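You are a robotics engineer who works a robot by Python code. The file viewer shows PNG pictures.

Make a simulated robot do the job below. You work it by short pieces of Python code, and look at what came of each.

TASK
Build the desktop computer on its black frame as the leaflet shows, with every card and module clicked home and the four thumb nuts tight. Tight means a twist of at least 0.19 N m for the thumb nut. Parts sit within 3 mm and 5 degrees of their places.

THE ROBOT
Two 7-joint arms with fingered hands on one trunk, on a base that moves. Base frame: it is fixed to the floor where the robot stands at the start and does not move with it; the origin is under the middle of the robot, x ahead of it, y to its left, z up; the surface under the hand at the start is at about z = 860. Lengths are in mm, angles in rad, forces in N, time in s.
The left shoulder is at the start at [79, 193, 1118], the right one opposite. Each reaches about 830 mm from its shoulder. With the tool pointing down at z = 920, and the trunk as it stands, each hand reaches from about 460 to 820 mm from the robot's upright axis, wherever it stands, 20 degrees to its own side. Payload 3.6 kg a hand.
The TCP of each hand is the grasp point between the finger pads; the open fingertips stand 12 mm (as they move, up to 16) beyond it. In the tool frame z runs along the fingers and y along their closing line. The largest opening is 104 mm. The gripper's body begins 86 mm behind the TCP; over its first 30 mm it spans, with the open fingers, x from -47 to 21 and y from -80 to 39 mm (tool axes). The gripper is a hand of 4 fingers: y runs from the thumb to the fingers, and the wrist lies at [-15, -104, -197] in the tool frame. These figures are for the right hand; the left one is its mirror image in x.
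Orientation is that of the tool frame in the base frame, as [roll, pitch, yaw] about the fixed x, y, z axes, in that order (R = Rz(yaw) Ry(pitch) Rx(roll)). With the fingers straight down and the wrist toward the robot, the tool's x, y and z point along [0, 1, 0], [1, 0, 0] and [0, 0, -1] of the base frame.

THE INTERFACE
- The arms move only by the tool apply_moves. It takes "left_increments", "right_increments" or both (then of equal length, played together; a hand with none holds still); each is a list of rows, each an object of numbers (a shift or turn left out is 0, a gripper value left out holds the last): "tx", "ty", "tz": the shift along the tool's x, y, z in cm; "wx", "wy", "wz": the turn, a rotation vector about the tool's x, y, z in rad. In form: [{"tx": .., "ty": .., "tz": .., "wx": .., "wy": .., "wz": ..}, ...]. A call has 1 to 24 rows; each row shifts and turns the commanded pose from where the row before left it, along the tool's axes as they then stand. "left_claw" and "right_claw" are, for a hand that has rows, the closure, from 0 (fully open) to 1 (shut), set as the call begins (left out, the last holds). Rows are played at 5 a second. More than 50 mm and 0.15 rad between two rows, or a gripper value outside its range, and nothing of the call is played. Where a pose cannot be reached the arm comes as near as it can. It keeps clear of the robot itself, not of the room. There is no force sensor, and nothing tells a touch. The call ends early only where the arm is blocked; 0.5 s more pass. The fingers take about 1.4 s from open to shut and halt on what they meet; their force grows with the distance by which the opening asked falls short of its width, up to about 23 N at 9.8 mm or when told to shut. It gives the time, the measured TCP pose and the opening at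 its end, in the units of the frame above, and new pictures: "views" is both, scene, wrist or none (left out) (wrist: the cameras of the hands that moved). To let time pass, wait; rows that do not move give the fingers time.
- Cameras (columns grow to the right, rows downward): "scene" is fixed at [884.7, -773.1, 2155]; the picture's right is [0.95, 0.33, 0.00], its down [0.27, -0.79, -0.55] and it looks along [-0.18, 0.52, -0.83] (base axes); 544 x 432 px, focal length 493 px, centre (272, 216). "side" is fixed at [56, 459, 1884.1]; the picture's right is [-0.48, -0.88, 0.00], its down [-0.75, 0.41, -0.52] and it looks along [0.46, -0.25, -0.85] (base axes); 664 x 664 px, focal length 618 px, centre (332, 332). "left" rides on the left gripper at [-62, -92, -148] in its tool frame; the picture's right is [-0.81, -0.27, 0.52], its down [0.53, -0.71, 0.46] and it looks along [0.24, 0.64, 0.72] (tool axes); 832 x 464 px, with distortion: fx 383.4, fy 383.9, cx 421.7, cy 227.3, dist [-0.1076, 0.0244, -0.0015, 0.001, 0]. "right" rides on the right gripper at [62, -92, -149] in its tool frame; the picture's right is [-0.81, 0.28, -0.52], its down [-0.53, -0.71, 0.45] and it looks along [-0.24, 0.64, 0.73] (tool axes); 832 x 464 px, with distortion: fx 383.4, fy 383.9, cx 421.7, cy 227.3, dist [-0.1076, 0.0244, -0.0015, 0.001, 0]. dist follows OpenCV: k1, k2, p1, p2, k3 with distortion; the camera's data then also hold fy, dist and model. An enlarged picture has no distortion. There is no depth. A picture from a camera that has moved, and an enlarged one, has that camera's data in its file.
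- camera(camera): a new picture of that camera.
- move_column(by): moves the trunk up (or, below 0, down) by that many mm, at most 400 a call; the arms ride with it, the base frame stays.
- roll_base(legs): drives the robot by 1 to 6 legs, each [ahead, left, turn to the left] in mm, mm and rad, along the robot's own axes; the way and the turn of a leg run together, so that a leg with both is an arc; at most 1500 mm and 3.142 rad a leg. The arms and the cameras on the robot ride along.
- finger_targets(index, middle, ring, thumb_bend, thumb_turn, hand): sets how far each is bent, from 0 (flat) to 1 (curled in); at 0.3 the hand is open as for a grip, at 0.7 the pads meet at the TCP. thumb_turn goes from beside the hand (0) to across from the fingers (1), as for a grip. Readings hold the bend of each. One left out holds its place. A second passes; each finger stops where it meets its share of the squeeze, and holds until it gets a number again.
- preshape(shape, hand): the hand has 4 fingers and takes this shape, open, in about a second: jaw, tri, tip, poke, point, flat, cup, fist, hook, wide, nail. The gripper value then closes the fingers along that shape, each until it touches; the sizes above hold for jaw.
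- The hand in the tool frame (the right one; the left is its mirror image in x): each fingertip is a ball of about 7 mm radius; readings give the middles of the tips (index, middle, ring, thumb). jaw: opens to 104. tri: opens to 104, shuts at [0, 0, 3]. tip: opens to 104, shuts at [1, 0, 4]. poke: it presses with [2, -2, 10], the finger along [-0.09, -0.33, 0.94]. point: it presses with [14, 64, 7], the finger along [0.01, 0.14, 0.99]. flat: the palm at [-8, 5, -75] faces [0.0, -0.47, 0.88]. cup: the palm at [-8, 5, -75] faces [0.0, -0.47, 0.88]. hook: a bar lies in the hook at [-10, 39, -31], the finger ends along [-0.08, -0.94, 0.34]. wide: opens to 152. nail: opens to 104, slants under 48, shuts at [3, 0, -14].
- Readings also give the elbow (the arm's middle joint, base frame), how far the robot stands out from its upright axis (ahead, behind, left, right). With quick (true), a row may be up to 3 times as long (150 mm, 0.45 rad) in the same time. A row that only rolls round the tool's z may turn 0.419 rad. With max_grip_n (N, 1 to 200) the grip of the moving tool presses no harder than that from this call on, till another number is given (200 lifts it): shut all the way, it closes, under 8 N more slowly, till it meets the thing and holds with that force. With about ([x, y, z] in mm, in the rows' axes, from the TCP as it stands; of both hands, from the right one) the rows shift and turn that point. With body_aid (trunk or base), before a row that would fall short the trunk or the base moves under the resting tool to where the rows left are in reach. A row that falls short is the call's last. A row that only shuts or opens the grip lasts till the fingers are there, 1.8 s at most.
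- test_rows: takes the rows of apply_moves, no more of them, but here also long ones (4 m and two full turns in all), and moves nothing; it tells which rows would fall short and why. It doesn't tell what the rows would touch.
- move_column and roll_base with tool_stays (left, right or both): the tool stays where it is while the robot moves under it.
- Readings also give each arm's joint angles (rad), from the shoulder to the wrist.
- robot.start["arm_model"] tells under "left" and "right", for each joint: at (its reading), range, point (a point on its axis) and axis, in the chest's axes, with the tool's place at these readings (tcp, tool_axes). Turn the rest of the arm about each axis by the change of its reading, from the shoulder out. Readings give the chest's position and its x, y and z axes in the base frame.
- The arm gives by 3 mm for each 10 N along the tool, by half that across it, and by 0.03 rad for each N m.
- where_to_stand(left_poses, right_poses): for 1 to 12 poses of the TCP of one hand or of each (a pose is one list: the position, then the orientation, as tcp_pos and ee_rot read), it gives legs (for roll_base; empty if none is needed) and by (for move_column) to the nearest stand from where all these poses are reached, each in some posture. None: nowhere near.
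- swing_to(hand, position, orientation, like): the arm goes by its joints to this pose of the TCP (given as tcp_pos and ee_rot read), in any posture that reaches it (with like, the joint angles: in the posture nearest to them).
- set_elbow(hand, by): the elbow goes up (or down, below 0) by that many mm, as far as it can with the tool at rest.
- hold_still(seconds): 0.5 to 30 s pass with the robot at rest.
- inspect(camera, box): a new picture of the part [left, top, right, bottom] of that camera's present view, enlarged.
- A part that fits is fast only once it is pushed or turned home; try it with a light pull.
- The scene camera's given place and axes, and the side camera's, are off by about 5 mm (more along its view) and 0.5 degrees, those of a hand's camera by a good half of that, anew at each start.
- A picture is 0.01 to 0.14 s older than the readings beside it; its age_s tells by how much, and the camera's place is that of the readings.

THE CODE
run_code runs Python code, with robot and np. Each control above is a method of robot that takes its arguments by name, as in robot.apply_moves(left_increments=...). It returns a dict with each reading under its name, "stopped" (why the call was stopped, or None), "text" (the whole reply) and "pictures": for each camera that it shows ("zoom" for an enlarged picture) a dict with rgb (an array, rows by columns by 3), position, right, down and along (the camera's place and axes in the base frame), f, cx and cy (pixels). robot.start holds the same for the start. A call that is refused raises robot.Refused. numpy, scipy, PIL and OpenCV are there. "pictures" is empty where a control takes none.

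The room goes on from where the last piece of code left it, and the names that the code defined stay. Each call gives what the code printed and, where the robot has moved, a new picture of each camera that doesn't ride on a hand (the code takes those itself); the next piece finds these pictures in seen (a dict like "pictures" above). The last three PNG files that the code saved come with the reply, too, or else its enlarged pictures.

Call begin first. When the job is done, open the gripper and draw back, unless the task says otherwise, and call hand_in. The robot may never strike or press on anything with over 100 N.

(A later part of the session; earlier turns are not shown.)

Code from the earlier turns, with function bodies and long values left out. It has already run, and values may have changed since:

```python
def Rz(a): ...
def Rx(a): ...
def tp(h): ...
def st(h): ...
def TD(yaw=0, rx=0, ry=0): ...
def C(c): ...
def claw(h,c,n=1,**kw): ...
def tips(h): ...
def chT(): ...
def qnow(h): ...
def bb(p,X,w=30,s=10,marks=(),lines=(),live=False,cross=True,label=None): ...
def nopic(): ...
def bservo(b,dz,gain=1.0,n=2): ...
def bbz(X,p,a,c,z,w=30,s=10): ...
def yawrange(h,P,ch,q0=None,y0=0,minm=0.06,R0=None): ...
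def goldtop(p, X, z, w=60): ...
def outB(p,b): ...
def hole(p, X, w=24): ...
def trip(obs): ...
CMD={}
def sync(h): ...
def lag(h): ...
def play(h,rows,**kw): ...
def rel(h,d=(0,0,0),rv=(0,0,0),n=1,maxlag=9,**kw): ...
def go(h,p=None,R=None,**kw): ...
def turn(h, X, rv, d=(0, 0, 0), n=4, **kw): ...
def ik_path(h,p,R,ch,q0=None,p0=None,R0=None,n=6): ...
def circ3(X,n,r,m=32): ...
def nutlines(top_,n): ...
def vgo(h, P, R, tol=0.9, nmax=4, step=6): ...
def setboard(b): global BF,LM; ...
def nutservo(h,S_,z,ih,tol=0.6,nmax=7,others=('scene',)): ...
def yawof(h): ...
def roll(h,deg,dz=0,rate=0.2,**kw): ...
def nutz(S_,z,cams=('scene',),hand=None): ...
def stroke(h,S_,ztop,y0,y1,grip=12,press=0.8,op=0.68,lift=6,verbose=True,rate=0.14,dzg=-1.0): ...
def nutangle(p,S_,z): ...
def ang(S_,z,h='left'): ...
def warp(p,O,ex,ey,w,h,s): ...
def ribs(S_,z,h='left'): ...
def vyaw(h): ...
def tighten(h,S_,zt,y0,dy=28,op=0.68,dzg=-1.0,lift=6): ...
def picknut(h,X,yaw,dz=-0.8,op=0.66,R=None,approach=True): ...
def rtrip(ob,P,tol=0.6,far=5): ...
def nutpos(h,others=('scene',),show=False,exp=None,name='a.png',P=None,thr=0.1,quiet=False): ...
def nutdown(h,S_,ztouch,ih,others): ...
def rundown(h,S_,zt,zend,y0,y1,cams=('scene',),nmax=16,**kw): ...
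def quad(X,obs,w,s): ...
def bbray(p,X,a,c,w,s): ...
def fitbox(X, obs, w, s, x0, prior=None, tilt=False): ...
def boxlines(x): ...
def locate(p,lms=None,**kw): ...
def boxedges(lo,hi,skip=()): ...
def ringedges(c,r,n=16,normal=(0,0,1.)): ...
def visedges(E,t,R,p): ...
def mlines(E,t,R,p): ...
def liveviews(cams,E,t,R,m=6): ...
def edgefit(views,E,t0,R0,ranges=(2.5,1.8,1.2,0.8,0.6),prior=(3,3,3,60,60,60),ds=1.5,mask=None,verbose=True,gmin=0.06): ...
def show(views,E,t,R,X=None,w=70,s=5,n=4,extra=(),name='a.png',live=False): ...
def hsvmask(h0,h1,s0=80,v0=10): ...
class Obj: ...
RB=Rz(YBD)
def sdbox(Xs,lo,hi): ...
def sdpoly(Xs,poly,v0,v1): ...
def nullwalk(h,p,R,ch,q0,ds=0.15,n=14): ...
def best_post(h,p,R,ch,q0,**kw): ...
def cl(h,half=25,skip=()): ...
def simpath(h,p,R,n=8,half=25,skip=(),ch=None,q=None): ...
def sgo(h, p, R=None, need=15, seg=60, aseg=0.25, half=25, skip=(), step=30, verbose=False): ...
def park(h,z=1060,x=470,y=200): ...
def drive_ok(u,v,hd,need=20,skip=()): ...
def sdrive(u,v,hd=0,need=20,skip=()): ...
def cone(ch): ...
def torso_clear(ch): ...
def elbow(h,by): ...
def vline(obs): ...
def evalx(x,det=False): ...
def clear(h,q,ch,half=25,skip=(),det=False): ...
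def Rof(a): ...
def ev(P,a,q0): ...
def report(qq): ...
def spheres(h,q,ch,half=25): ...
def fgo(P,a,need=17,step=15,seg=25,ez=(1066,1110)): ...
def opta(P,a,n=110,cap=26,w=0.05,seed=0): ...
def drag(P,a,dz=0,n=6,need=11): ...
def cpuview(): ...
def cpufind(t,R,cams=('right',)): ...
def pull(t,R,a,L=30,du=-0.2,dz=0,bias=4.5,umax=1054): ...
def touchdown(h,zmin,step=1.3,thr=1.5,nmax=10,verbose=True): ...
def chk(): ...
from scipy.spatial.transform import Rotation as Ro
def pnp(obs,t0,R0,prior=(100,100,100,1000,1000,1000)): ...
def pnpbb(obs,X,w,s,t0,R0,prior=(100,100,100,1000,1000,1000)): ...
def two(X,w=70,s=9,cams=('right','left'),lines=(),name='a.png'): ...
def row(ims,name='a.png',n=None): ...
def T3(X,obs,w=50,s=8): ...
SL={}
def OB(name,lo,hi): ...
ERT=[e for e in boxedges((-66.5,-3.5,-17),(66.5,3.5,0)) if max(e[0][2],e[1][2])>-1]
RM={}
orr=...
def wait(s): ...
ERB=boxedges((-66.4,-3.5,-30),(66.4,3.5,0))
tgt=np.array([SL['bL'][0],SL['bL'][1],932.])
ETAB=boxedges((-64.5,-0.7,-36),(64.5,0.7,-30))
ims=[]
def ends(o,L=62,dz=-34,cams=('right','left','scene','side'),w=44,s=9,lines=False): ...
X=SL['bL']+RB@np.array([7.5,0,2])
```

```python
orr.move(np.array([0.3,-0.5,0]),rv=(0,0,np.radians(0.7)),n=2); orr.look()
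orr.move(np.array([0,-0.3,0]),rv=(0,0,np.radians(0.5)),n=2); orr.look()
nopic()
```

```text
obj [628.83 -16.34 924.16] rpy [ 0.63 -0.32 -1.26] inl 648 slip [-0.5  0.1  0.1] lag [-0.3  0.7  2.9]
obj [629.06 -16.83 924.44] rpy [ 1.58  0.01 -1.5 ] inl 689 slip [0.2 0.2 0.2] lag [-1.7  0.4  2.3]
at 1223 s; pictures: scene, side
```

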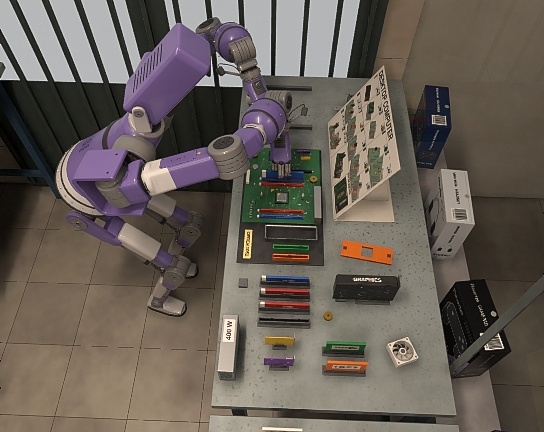

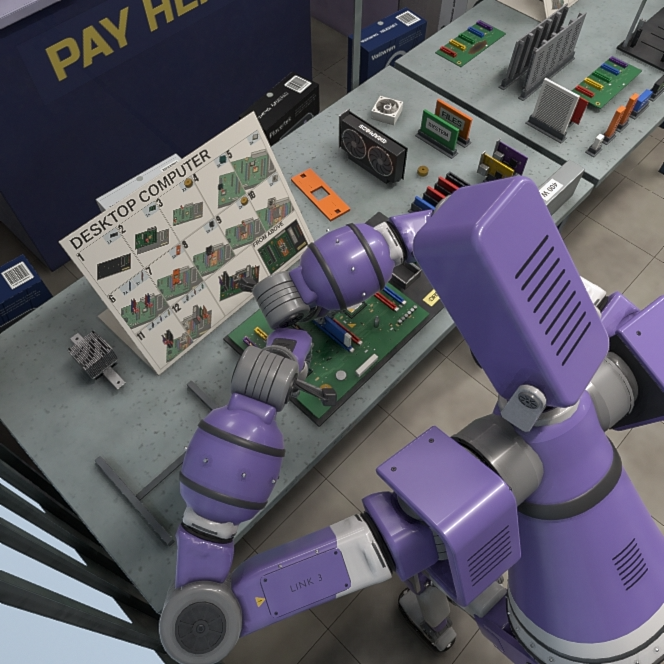

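```python
rel('right',(0,0,4),n=2); sync('right'); orr.look()
tgt[2]=926.0; tgt[1]=-16.7
orr.servo(tgt,Rz(np.radians(-0.85)),tol=0.35,atol=0.3,ztol=0.8,nmax=6)
ends(orr)
```

```text
obj [629.49 -16.8  925.07] rpy [ 1.48  0.56 -1.41] inl 713 slip [-0.  -0.  -0.5] lag [0. 0. 0.]
obj [629.62 -16.84 925.33] rpy [ 1.51  0.86 -1.29] inl 709 slip [ 0.4 -0.1 -0. ] lag [-0.2 -0.1 -0.6]
obj [629.67 -16.93 925.36] rpy [ 1.64  0.85 -1.25] inl 713 slip [0.1 0.  0.1] lag [-0.1 -0.4 -1. ]
obj [629.71 -16.91 925.36] rpy [ 1.62  0.87 -1.27] inl 699 slip [ 0.1 -0.  -0. ] lag [-0.  -0.5 -1.5]
obj [629.7  -16.92 925.37] rpy [ 1.66  0.86 -1.26] inl 698 slip [-0. -0. -0.] lag [ 0.2 -0.7 -2. ]
obj [629.68 -17.   925.38] rpy [ 1.8   0.85 -1.25] inl 690 slip [-0.  -0.   0.1] lag [ 0.5 -0.9 -2.3]
obj [629.68 -17.41 925.21] rpy [ 2.11  1.03 -1.34] inl 686 slip [-0.4 -0.4 -0.5] lag [ 1.  -1.2 -2.7]
at 1226 s; pictures: scene, side, a.png
```

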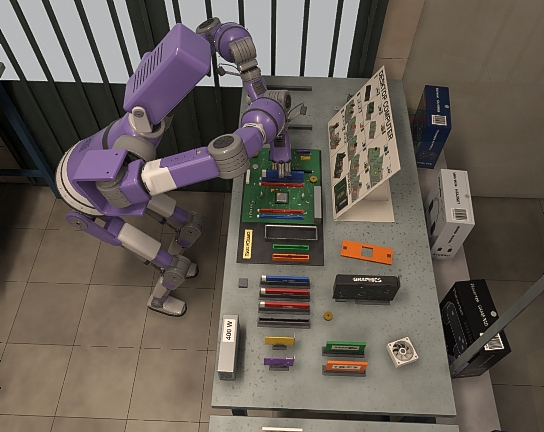

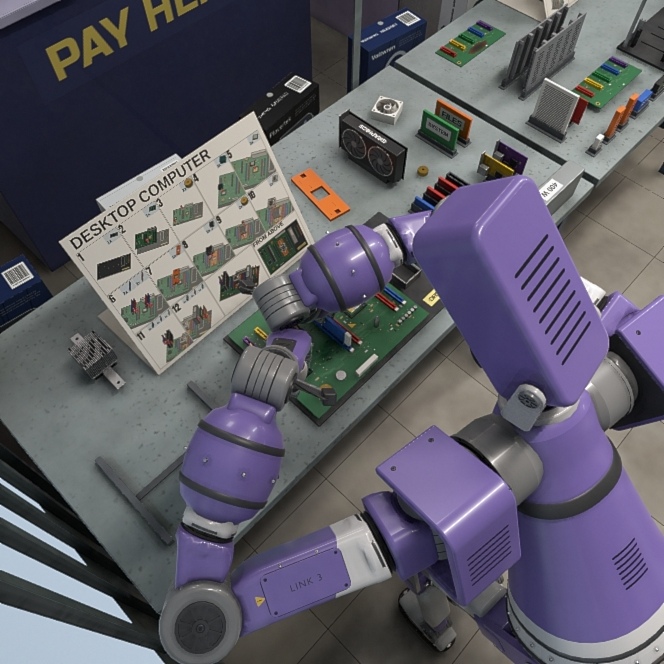

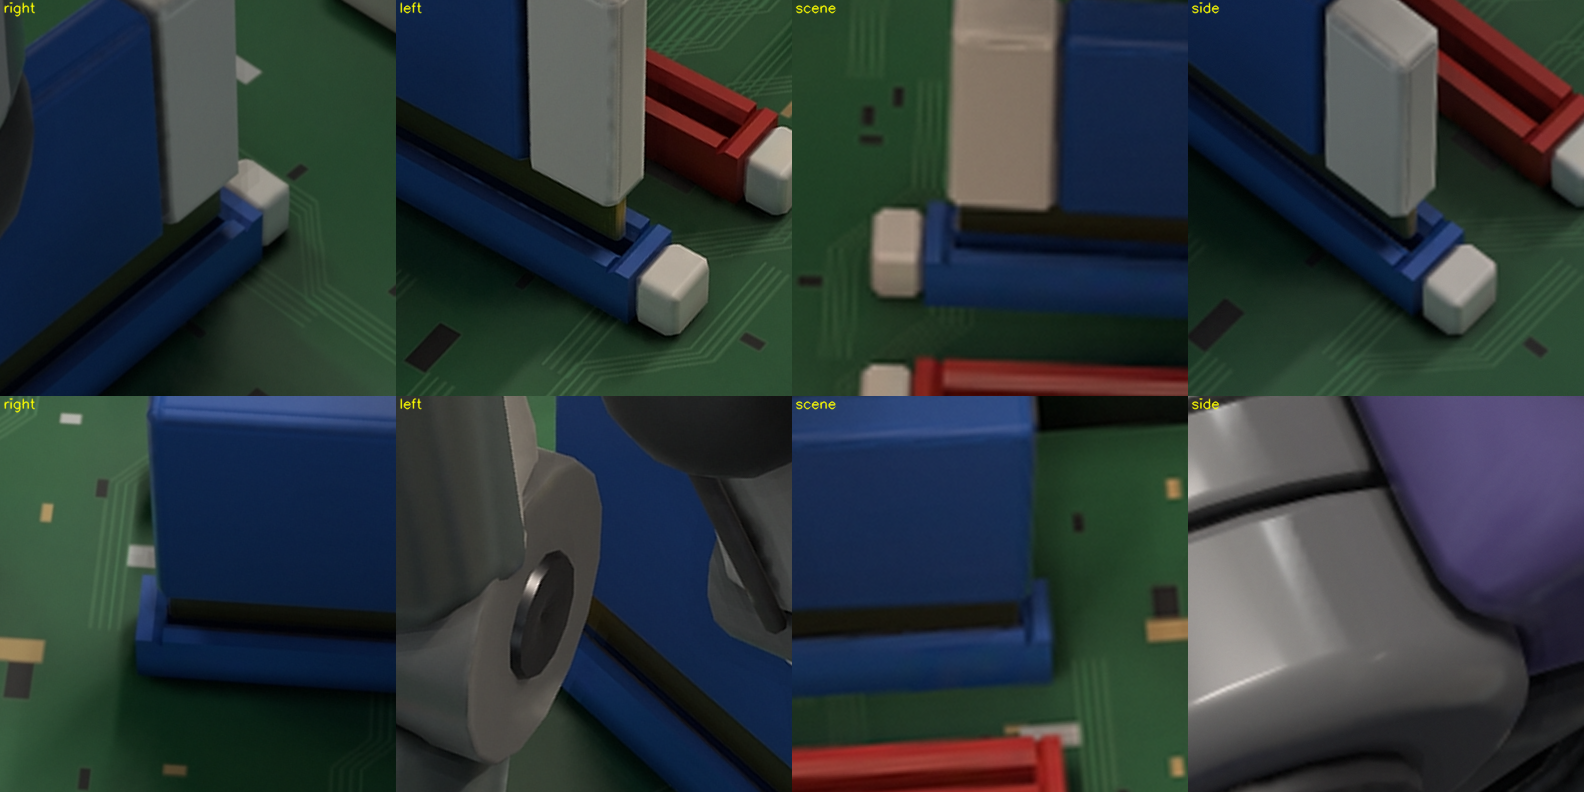

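```python
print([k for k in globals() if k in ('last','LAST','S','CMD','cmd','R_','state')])
for k in ('last','LAST'):
    if k in globals() and isinstance(globals()[k],dict): print(globals()[k].get('text'))
print(st('right'), st('left'))
if 'CMD' in globals(): print(CMD)
a=spheres('right',qnow('right'),chT()); b=spheres('left',qnow('left'),chT())
print(type(a), np.shape(a[0]) if isinstance(a,tuple) else np.shape(a))
nopic()
```

```text
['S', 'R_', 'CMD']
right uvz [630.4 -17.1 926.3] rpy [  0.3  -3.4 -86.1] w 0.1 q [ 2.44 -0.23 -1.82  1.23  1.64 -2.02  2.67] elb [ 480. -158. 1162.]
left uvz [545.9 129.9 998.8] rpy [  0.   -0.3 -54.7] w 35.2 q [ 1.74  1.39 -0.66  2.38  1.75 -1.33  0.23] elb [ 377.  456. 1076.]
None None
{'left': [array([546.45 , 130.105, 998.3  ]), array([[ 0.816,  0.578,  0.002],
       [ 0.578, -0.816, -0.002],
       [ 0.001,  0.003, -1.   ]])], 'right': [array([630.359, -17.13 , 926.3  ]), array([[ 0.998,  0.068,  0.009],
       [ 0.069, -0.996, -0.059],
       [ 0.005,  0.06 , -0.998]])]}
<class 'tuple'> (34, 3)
at 1226 s; pictures: none, as the robot has not moved
```

```python
p0,R0=tp('right')
Rn=Rx(np.radians(-2.0))@TD(-89.0)
print(np.degrees(Ro.from_matrix(Rn@R0.T).as_rotvec()), R0, Rn)
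go('right',p0+np.array([-0.3,1.0,-0.8]),Rn); orr.look(); st('right')
claw('right',1.0,n=2,max_grip_n=16); orr.look()
for i in range(3):
    rel('right',(0,0,-2),n=2); orr.look()
ends(orr)
```

```text
[ 3.364  0.433 -2.935] [[ 0.998  0.068  0.009]
 [ 0.069 -0.996 -0.059]
 [ 0.005  0.06  -0.998]] [[ 1.     0.017  0.   ]
 [ 0.017 -1.    -0.001]
 [-0.     0.001 -1.   ]]
obj [629.65 -17.25 924.31] rpy [ 7.55  2.57 -2.53] inl 582 slip [ 0.  -0.8 -0.9] lag [0. 0. 0.]
right uvz [629.2 -16.2 925.6] rpy [ -0.2  -0.  -89. ] w 0.1 q [ 2.43 -0.2  -1.79  1.22  1.66 -2.01  2.7 ] elb [ 484. -165. 1154.]
obj [629.53 -17.7  923.73] rpy [ 7.49  2.45 -2.42] inl 611 slip [ 0.  -0.4 -0.4] lag [-0.2 -0.  -0.1]
obj [629.06 -18.23 922.23] rpy [ 9.4   2.22 -2.68] inl 568 slip [ 0.  -0.4 -0.4] lag [0.4 0.1 0.9]
obj [628.84 -17.9  921.76] rpy [ 7.72  1.92 -2.61] inl 577 slip [-0.2 -0.1  0.2] lag [ 0.1 -0.7  2.3]
obj [628.77 -18.23 921.31] rpy [ 7.61  2.   -2.63] inl 591 slip [-0.1 -0.   0.1] lag [ 0.2 -1.1  3.9]
at 1229 s; pictures: scene, side, a.png
```

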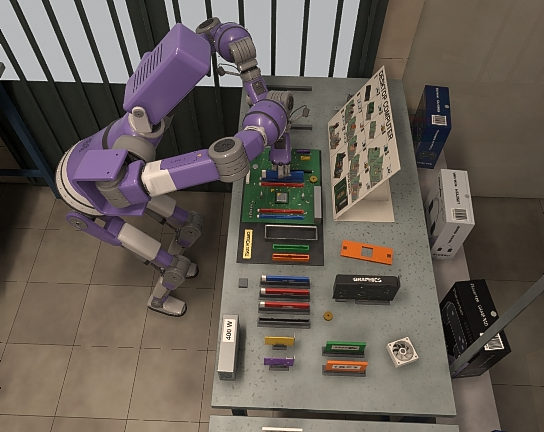

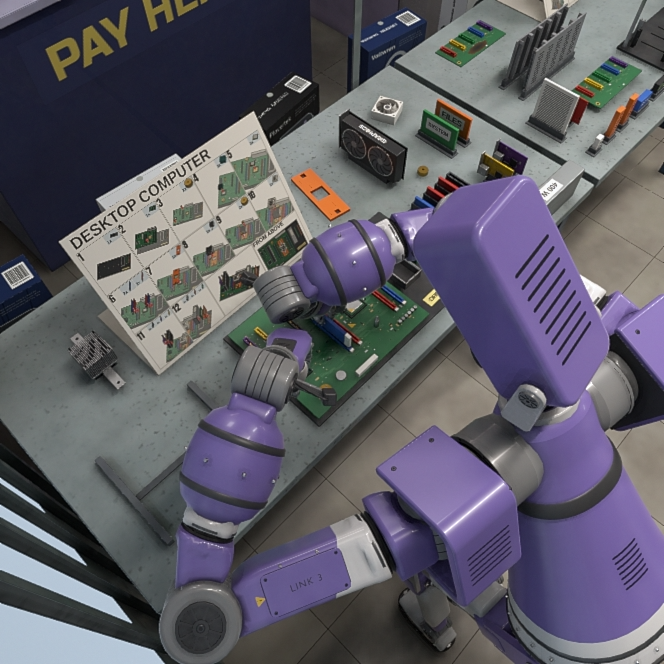

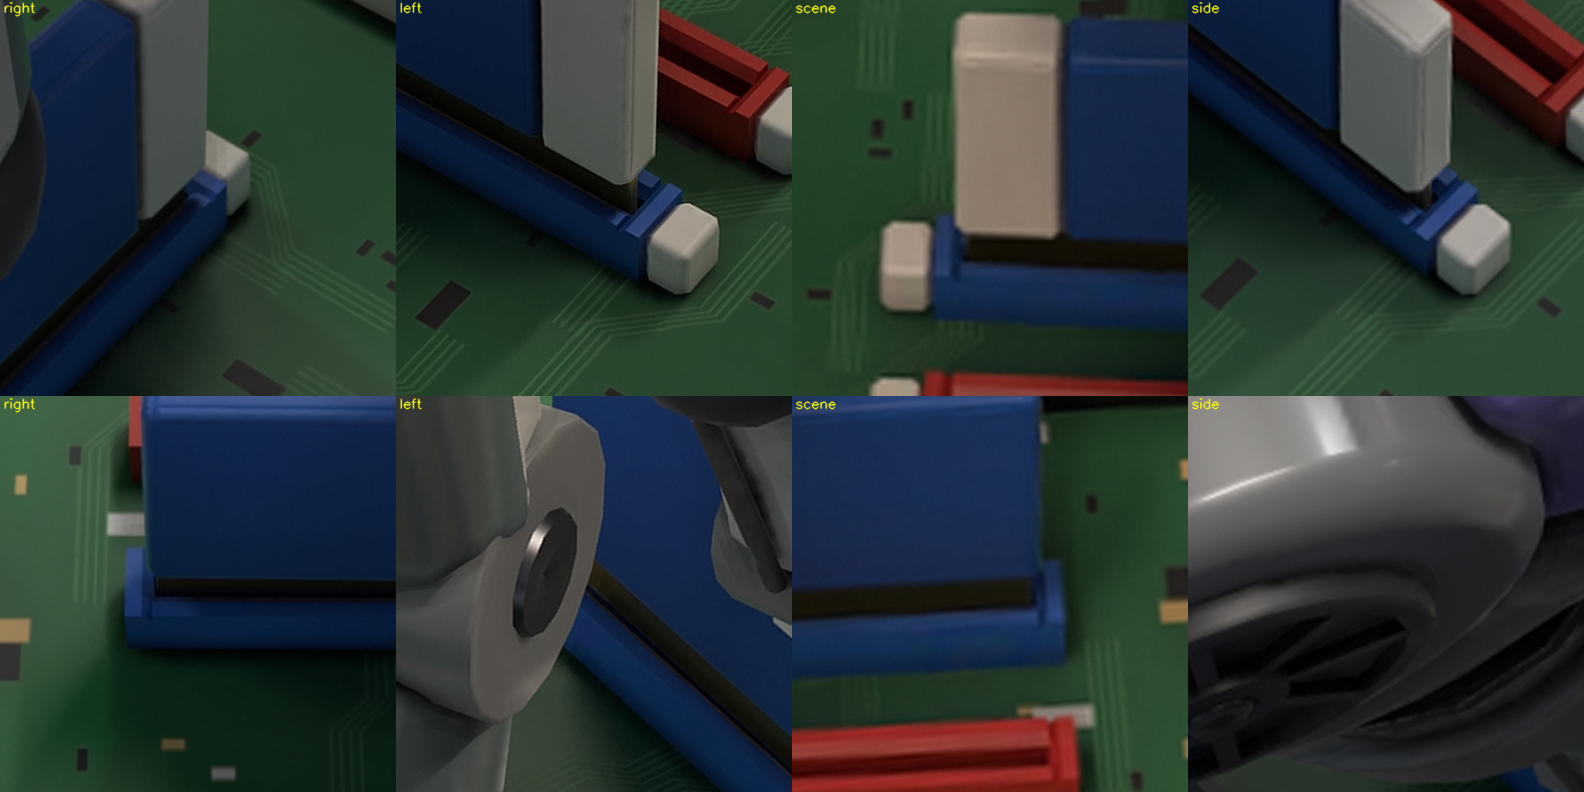

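```python
def refit(o,starts,E=None,ranges=(1.8,1.2,0.8,0.6),fresh=True,verbose=True,prior=None):
    E=E or o.E
    V=liveviews(o.cams,E,starts[0][0],starts[0][1]) if fresh else o.V
    best=None
    for t,R in starts:
        r=edgefit(V,E,t,R,ranges=ranges,prior=prior or o.prior,mask=o.mask,verbose=False)
        if best is None or r[2]>best[2]: best=r
    o.V=V; o.t,o.R=best[0],best[1]; o.grab()
    if verbose: print('refit',np.round(o.t,2),np.round(Ro.from_matrix(o.R).as_euler('xyz',degrees=True),2),best[2],'lag',np.round(lag(o.h),1))
    return best
S0=np.array([SL['bL'][0],SL['bL'][1],0])
refit(orr,[(S0+[0,0,z],RB) for z in (923,921.5,924.5)])
orr.show(dz=-15,w=160,sc=5,n=2)
```

```text
refit [628.52 -16.36 923.64] [ 0.55 -0.77 -0.85] 691 lag [ 0.2 -1.1  3.9]
at 1229 s; pictures: a.png
```

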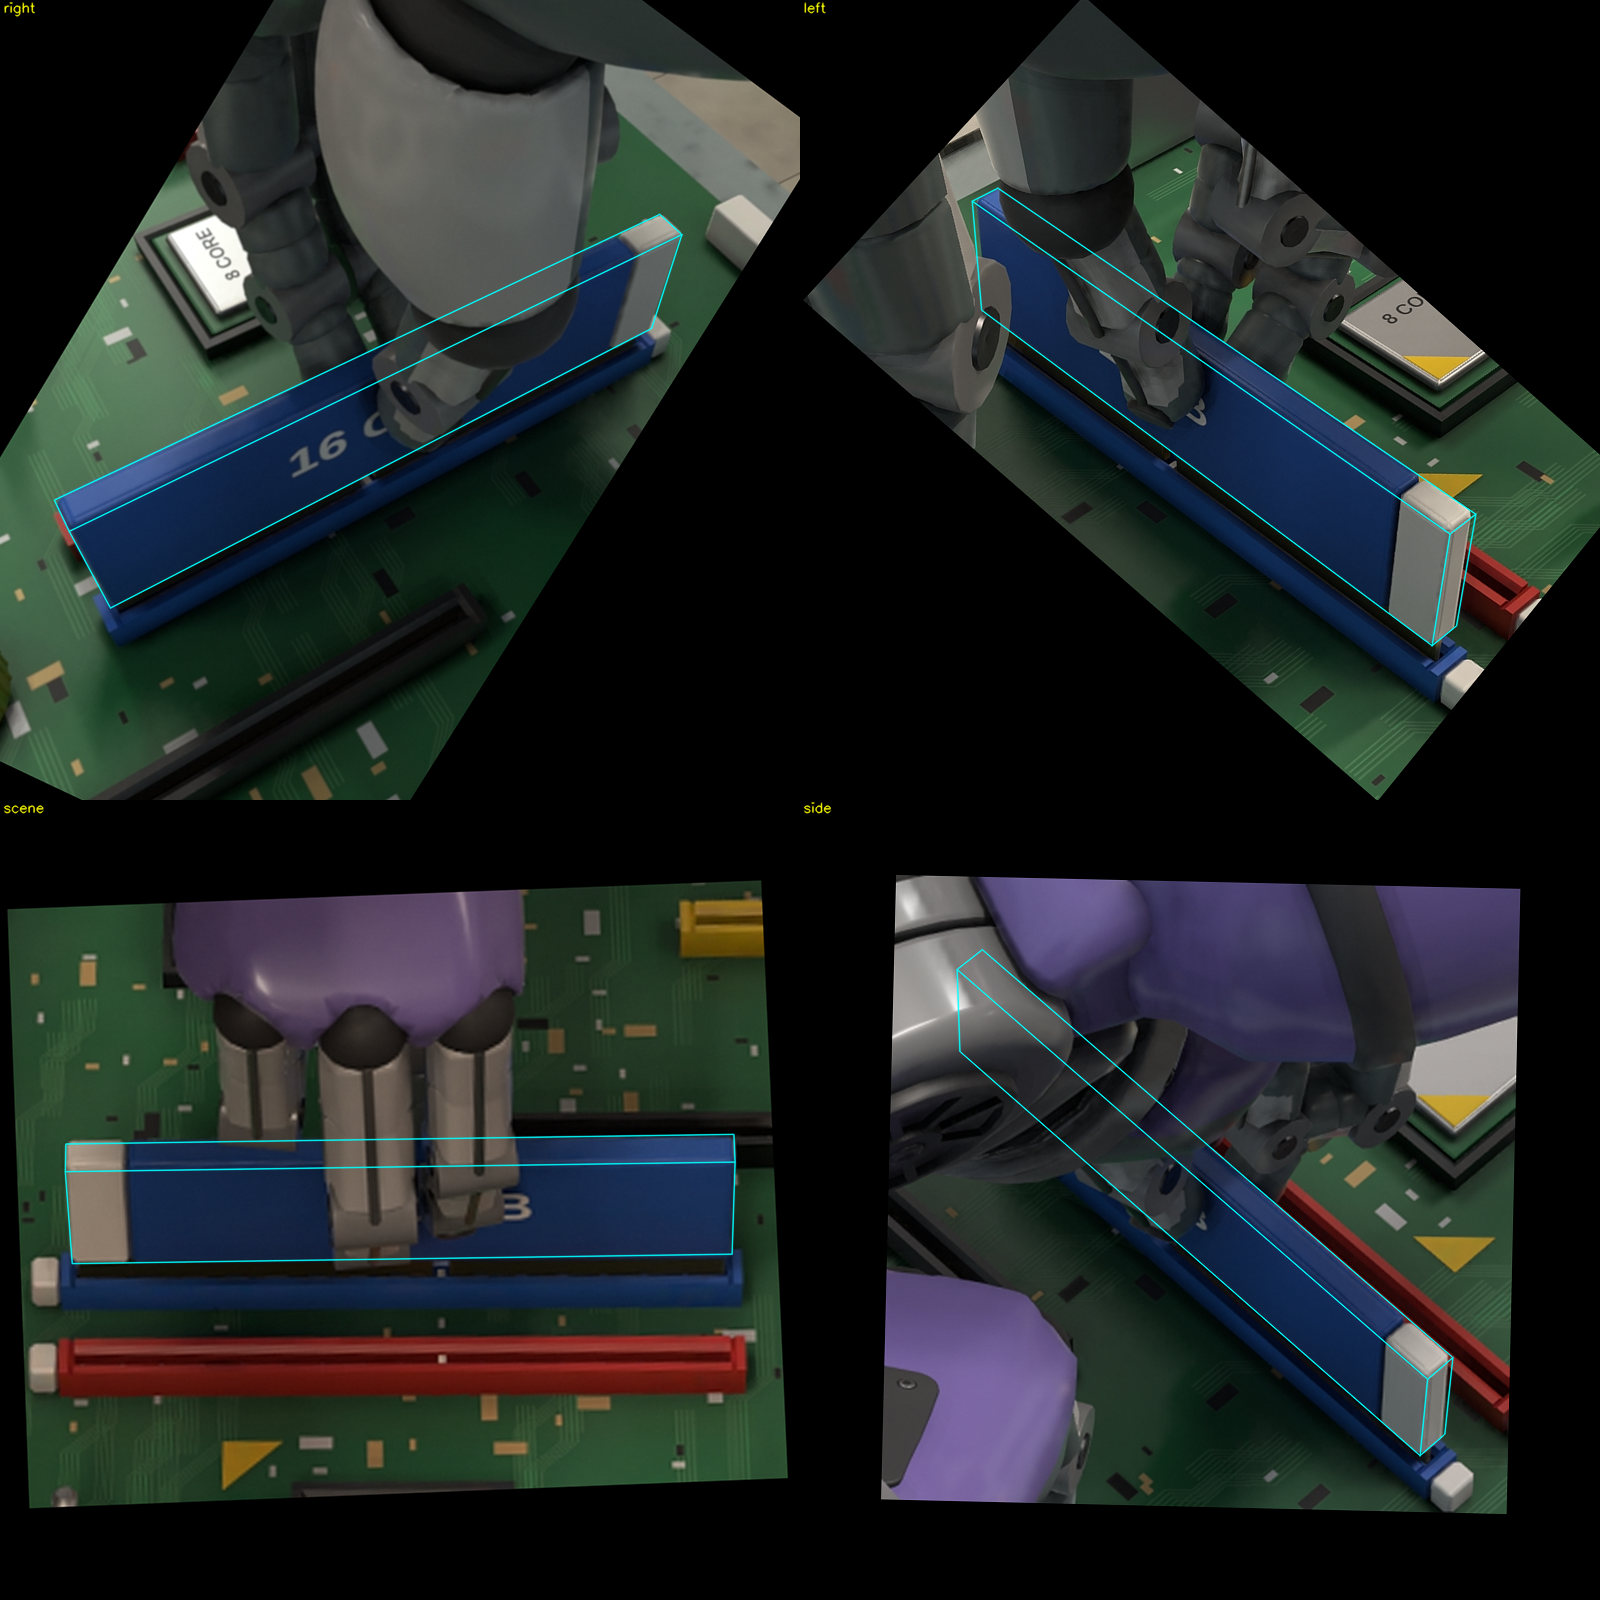

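```python
def bright(i,g=0.55): return (255*(i/255.)**g).astype(np.uint8)
ims=[]
for dx,cams in ((64,('right','scene')),(-64,('left','scene'))):
    ims+=[bright(i) for i in two(SL['bL']+RB@np.array([dx,0,1]),w=22,s=20,cams=cams)]
row(ims,n=4)
```

```text
at 1229 s; pictures: a.png
```

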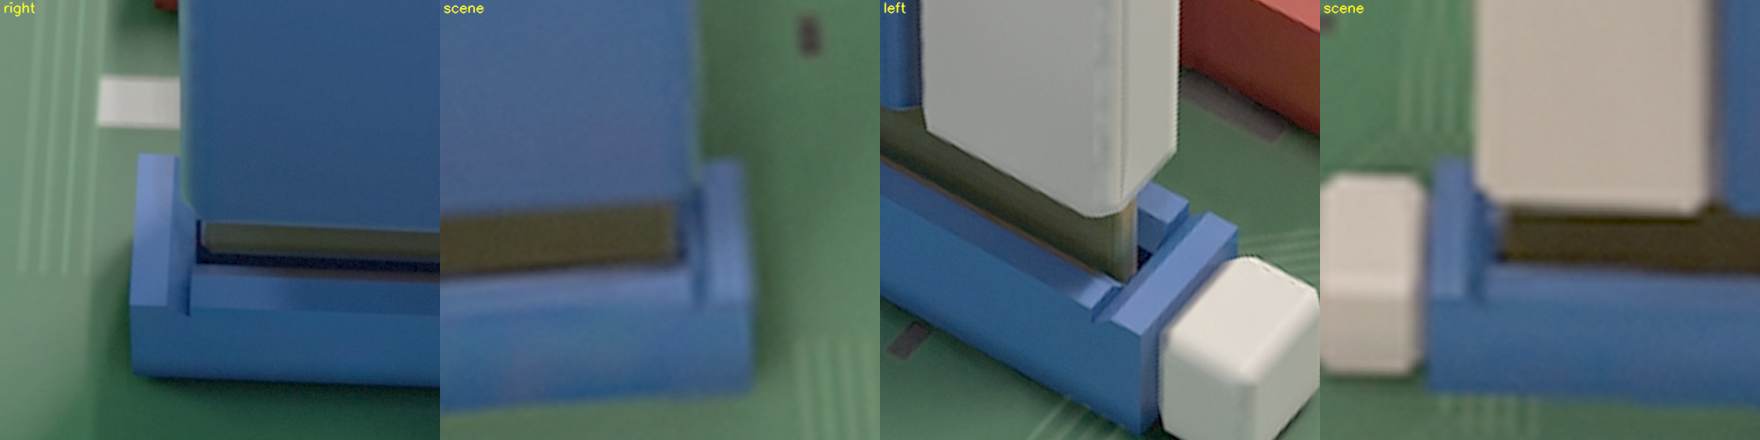

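```python
def rlook(o,S,zs):
    return refit(o,[(np.array([S[0],S[1],z]),RB) for z in zs])
rel('right',(0,0.7,0),rv=(0,0,np.radians(1.5)),n=2); rlook(orr,SL['bL'],(923,921.5,919.5)); st('right')
ims=[]
for dx,cams in ((64,('right','scene')),(-64,('left','scene'))):
    ims+=[bright(i) for i in two(SL['bL']+RB@np.array([dx,0,1]),w=22,s=20,cams=cams)]
row(ims,n=4)
```

```text
refit [628.64 -15.45 922.6 ] [-0.96 -0.48 -0.84] 696 lag [0.8 0.7 3.2]
right uvz [630.  -14.8 922.8] rpy [  0.2   0.  -87.4] w 0.5 q [ 2.42 -0.2  -1.79  1.24  1.65 -2.    2.7 ] elb [ 482. -168. 1160.]
at 1230 s; pictures: scene, side, a.png
```

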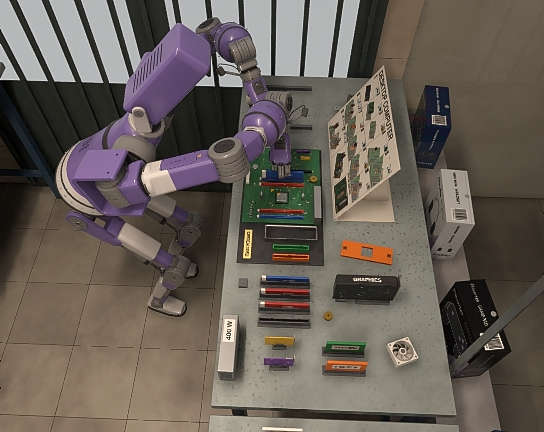

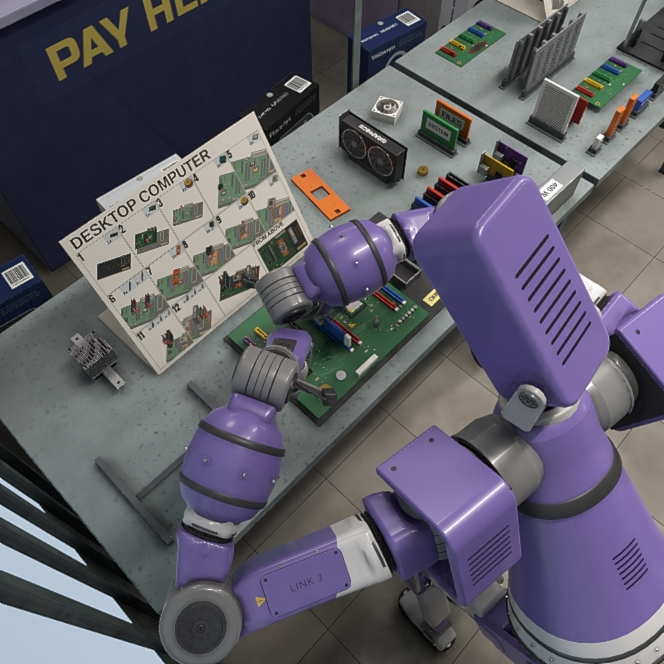

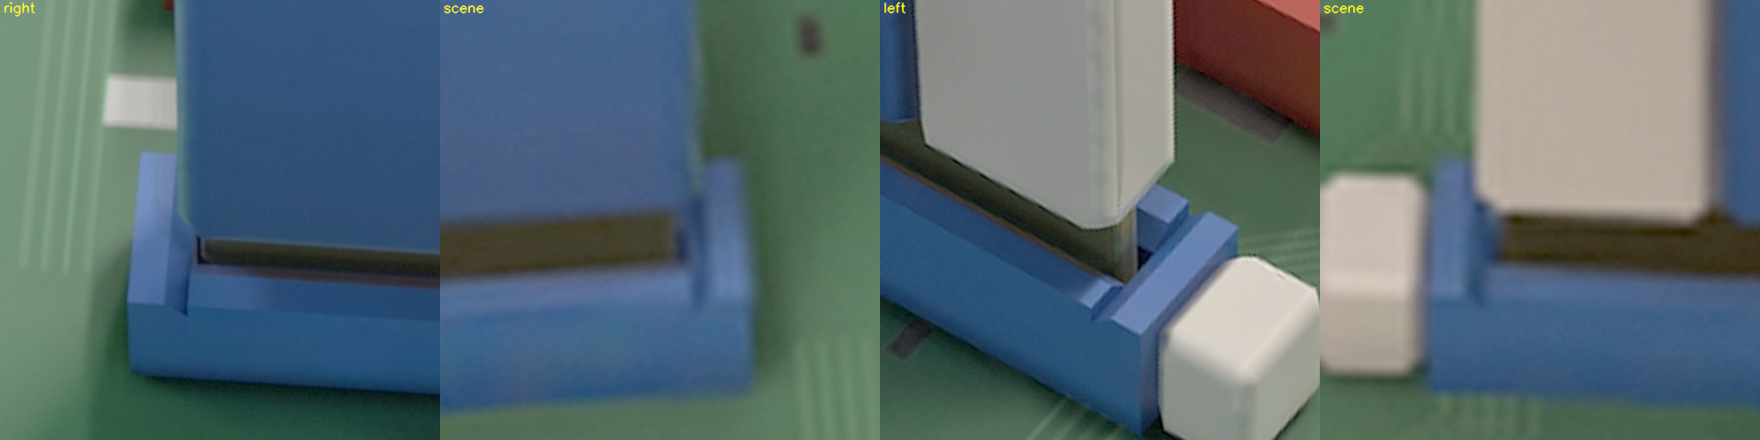

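```python
for i in range(3):
    rel('right',(0,-0.2,-2),n=2); z=orr.t[2]; rlook(orr,SL['bL'],(z,z-1.5,z-3)); print(tp('right')[0][2]-orr.t[2])
ims=[]
for dx,cams in ((64,('right','scene')),(-64,('left','scene'))):
    ims+=[bright(i) for i in two(SL['bL']+RB@np.array([dx,0,1]),w=22,s=20,cams=cams)]
row(ims,n=4)
```

```text
refit [628.56 -15.11 922.24] [-1.44 -0.62 -0.84] 679 lag [-0.3  1.8  4.4]
-0.24321105154501765
refit [628.47 -15.97 921.48] [-0.36 -0.58 -0.99] 669 lag [ 0.9 -0.2  5.3]
-0.5839340945111644
refit [628.93 -15.58 918.67] [-0.76  0.02 -0.92] 713 lag [ 0.9 -0.4  3.3]
-1.7693686031012703
at 1233 s; pictures: scene, side, a.png
```

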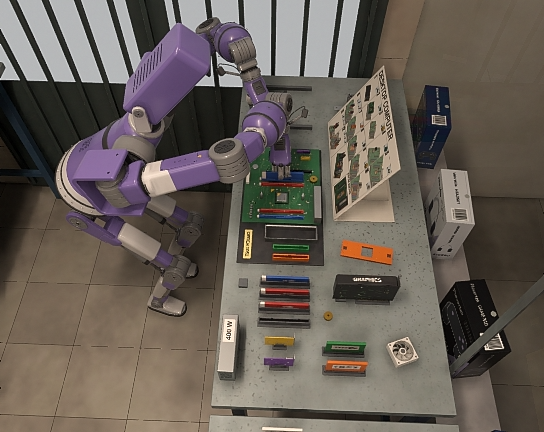

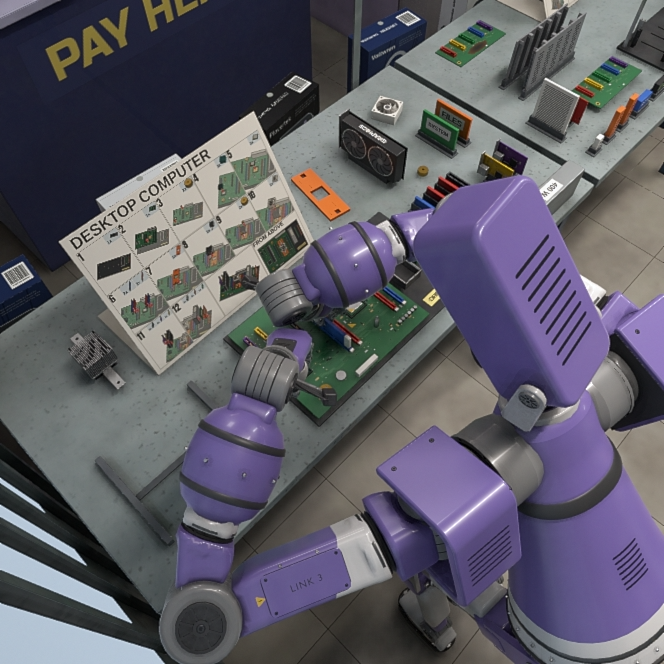

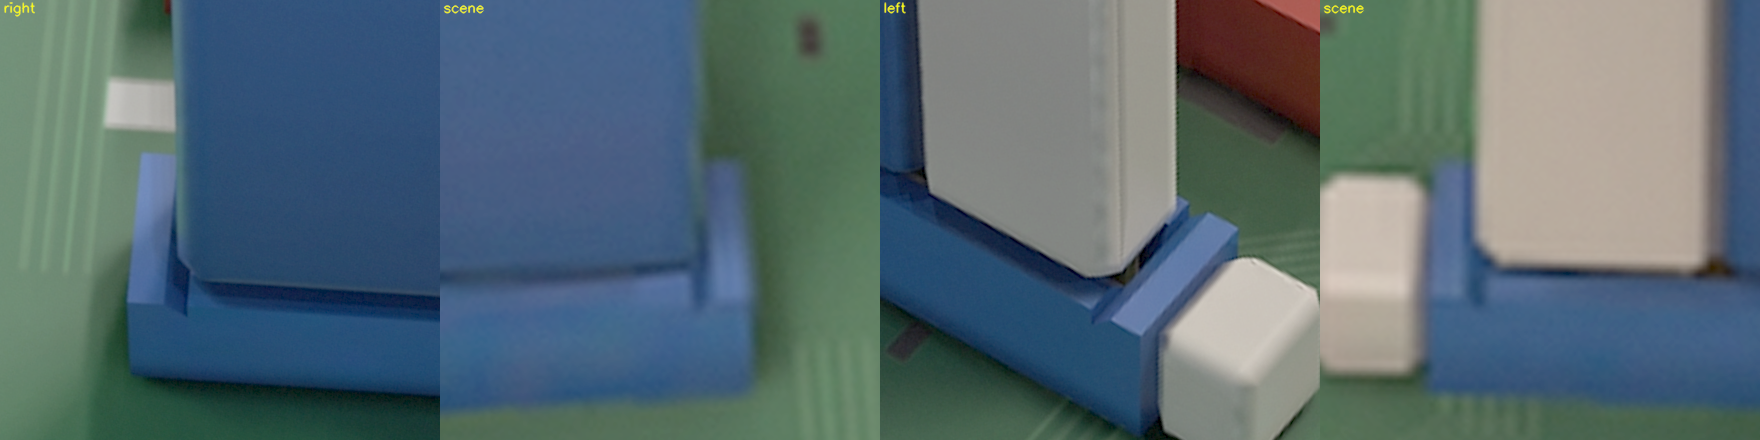

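```python
rel('right',(0,0,-2.5),n=2); rlook(orr,SL['bL'],(918.7,917.5))
print(tp('right')[0][2]-orr.t[2])
l=lag('right'); rel('right',(l[0],l[1],l[2]+2.5),n=3); rlook(orr,SL['bL'],(918.7,920)); print(tp('right')[0][2]-orr.t[2])
l=lag('right'); rel('right',(l[0],l[1],l[2]),n=2)
claw('right',0.86,n=4); rel('right',(0,0,25),n=3)
rlook(orr,SL['bL'],(918.7,920))
orr.show(dz=-15,w=160,sc=5,n=2)
```

```text
refit [628.85 -15.74 918.59] [-0.49  0.01 -0.92] 729 lag [ 0.9 -0.5  5.6]
-1.8872884878727518
refit [628.88 -15.75 918.59] [-0.53  0.02 -0.91] 739 lag [-0.5 -0.  -0.1]
0.5144170022269918
refit [628.91 -15.91 918.76] [-0.05 -0.05 -0.93] 770 lag [ 2.2 -1.6 -0.8]
at 1238 s; pictures: scene, side, a.png
```

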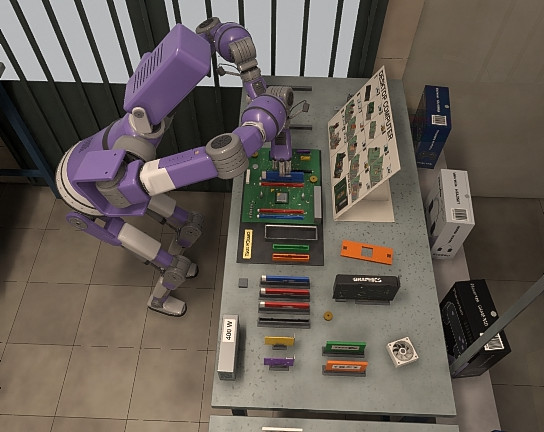

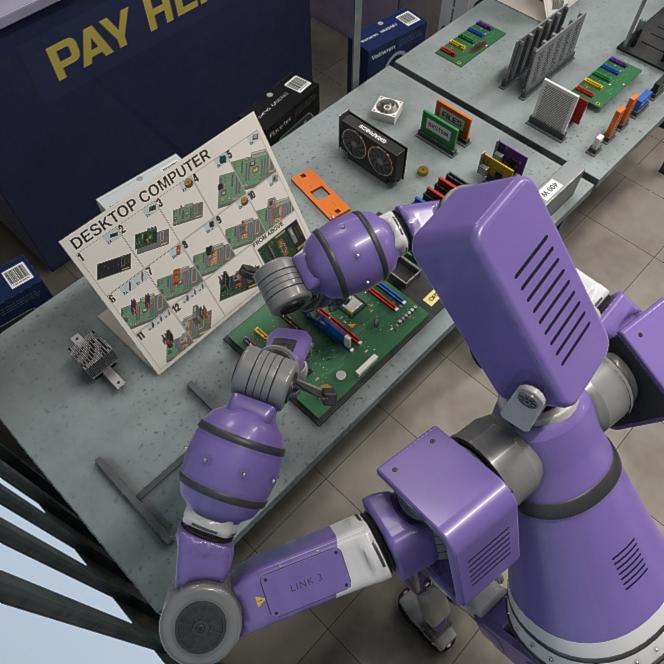

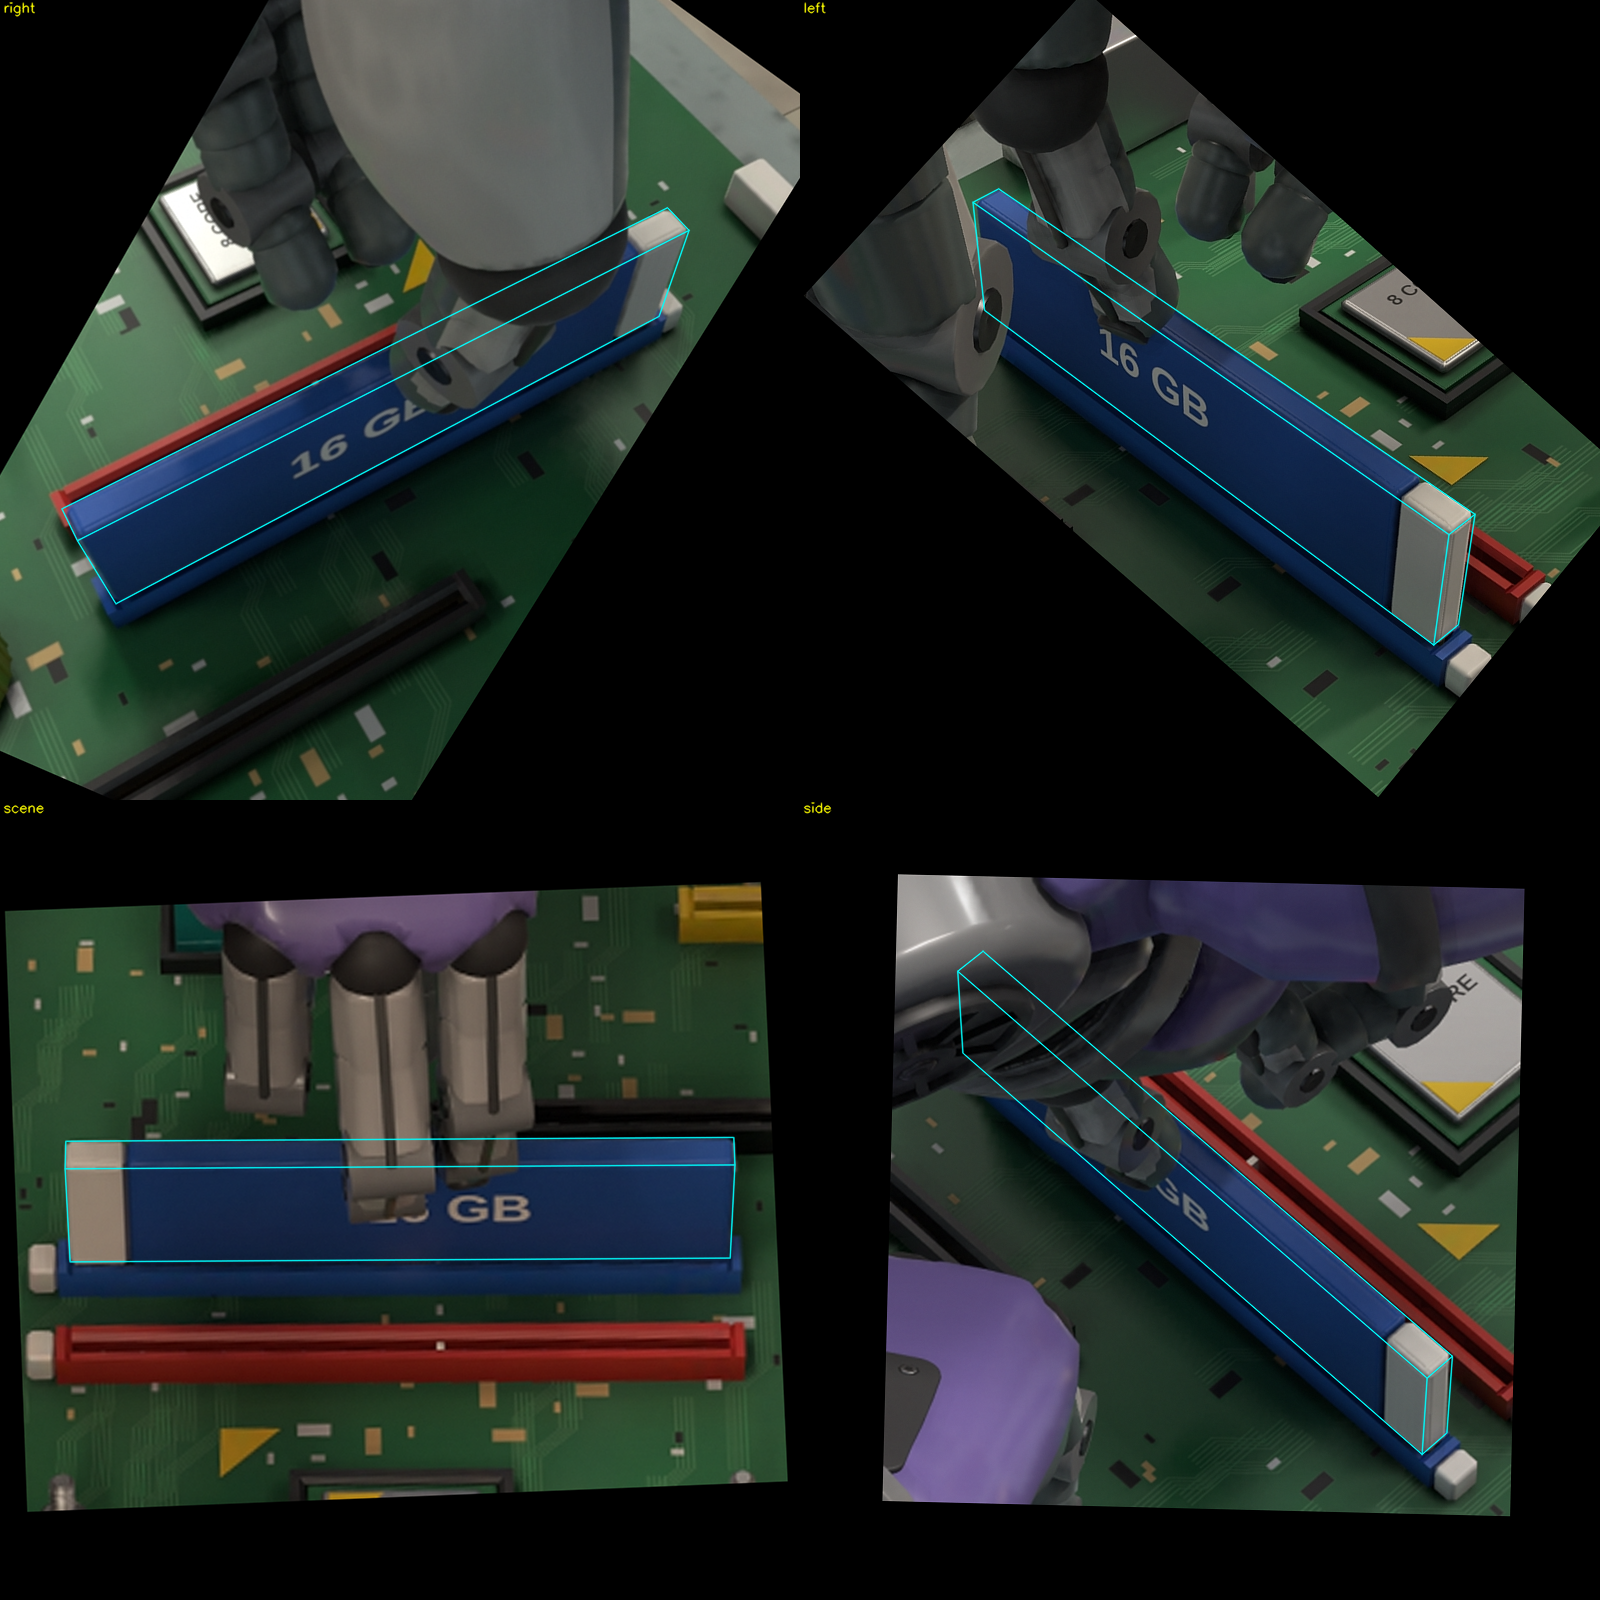

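```python
OB('ramL',(560,-21,880),(698,-11,919))
def pickram(k,grip=12):
    t0,R0=RM[k][0],RM[k][1]
    p,_=tp('right')
    if p[2]<985: sgo('right',np.array([p[0],p[1],990.]),TD(-90.5),need=5,skip=('ramL','ramR','board'))
    claw('right',0.86,max_grip_n=grip)
    sgo('right',np.array([t0[0],t0[1],990.]),TD(-90.5))
    sgo('right',np.array([t0[0],t0[1],950.]),TD(-90.5),need=8)
    V=liveviews(['right','scene'],ERT,t0,R0)
    o=edgefit(V,ERT,t0,R0,ranges=(2,1.2,0.8,0.6),prior=(3,3,3,1,1,5))
    assert np.linalg.norm(o[0]-t0)<3
    t=o[0]
    go('right',np.array([t[0]+0.4,t[1],920.]),TD(-90.45),step=15,fix=1)
    go('right',np.array([t[0]+0.4,t[1],901.5]),TD(-90.45),step=7); print(tp('right')[0])
    claw('right',1.0,n=5,max_grip_n=grip); wait(1.5); print(tips('right')[[0,1,3]].ravel())
    rel('right',(0,0,8),n=3); print(lag('right')); rel('right',(0,0,20),n=4); print(lag('right'))
    rel('right',(0,0,12),n=2)
    return two(np.array([t[0],t[1],920.]),w=160,s=3.4,cams=('right','scene','side'))
row(pickram(2))
```

```text
fit [ 638.15 -460.83  903.78] rpy [ 0.   0.  -0.7] [140, 165] inl 227
[ 639.226 -460.363  901.2  ]
[ 9.2  8.4  4.  -8.7  8.6  3.2 -0.2 -8.5  2.6]
[ 1.206 -0.481 -0.1  ]
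[-0.095  0.047  0.3  ]
at 1254 s; pictures: scene, side, a.png
```

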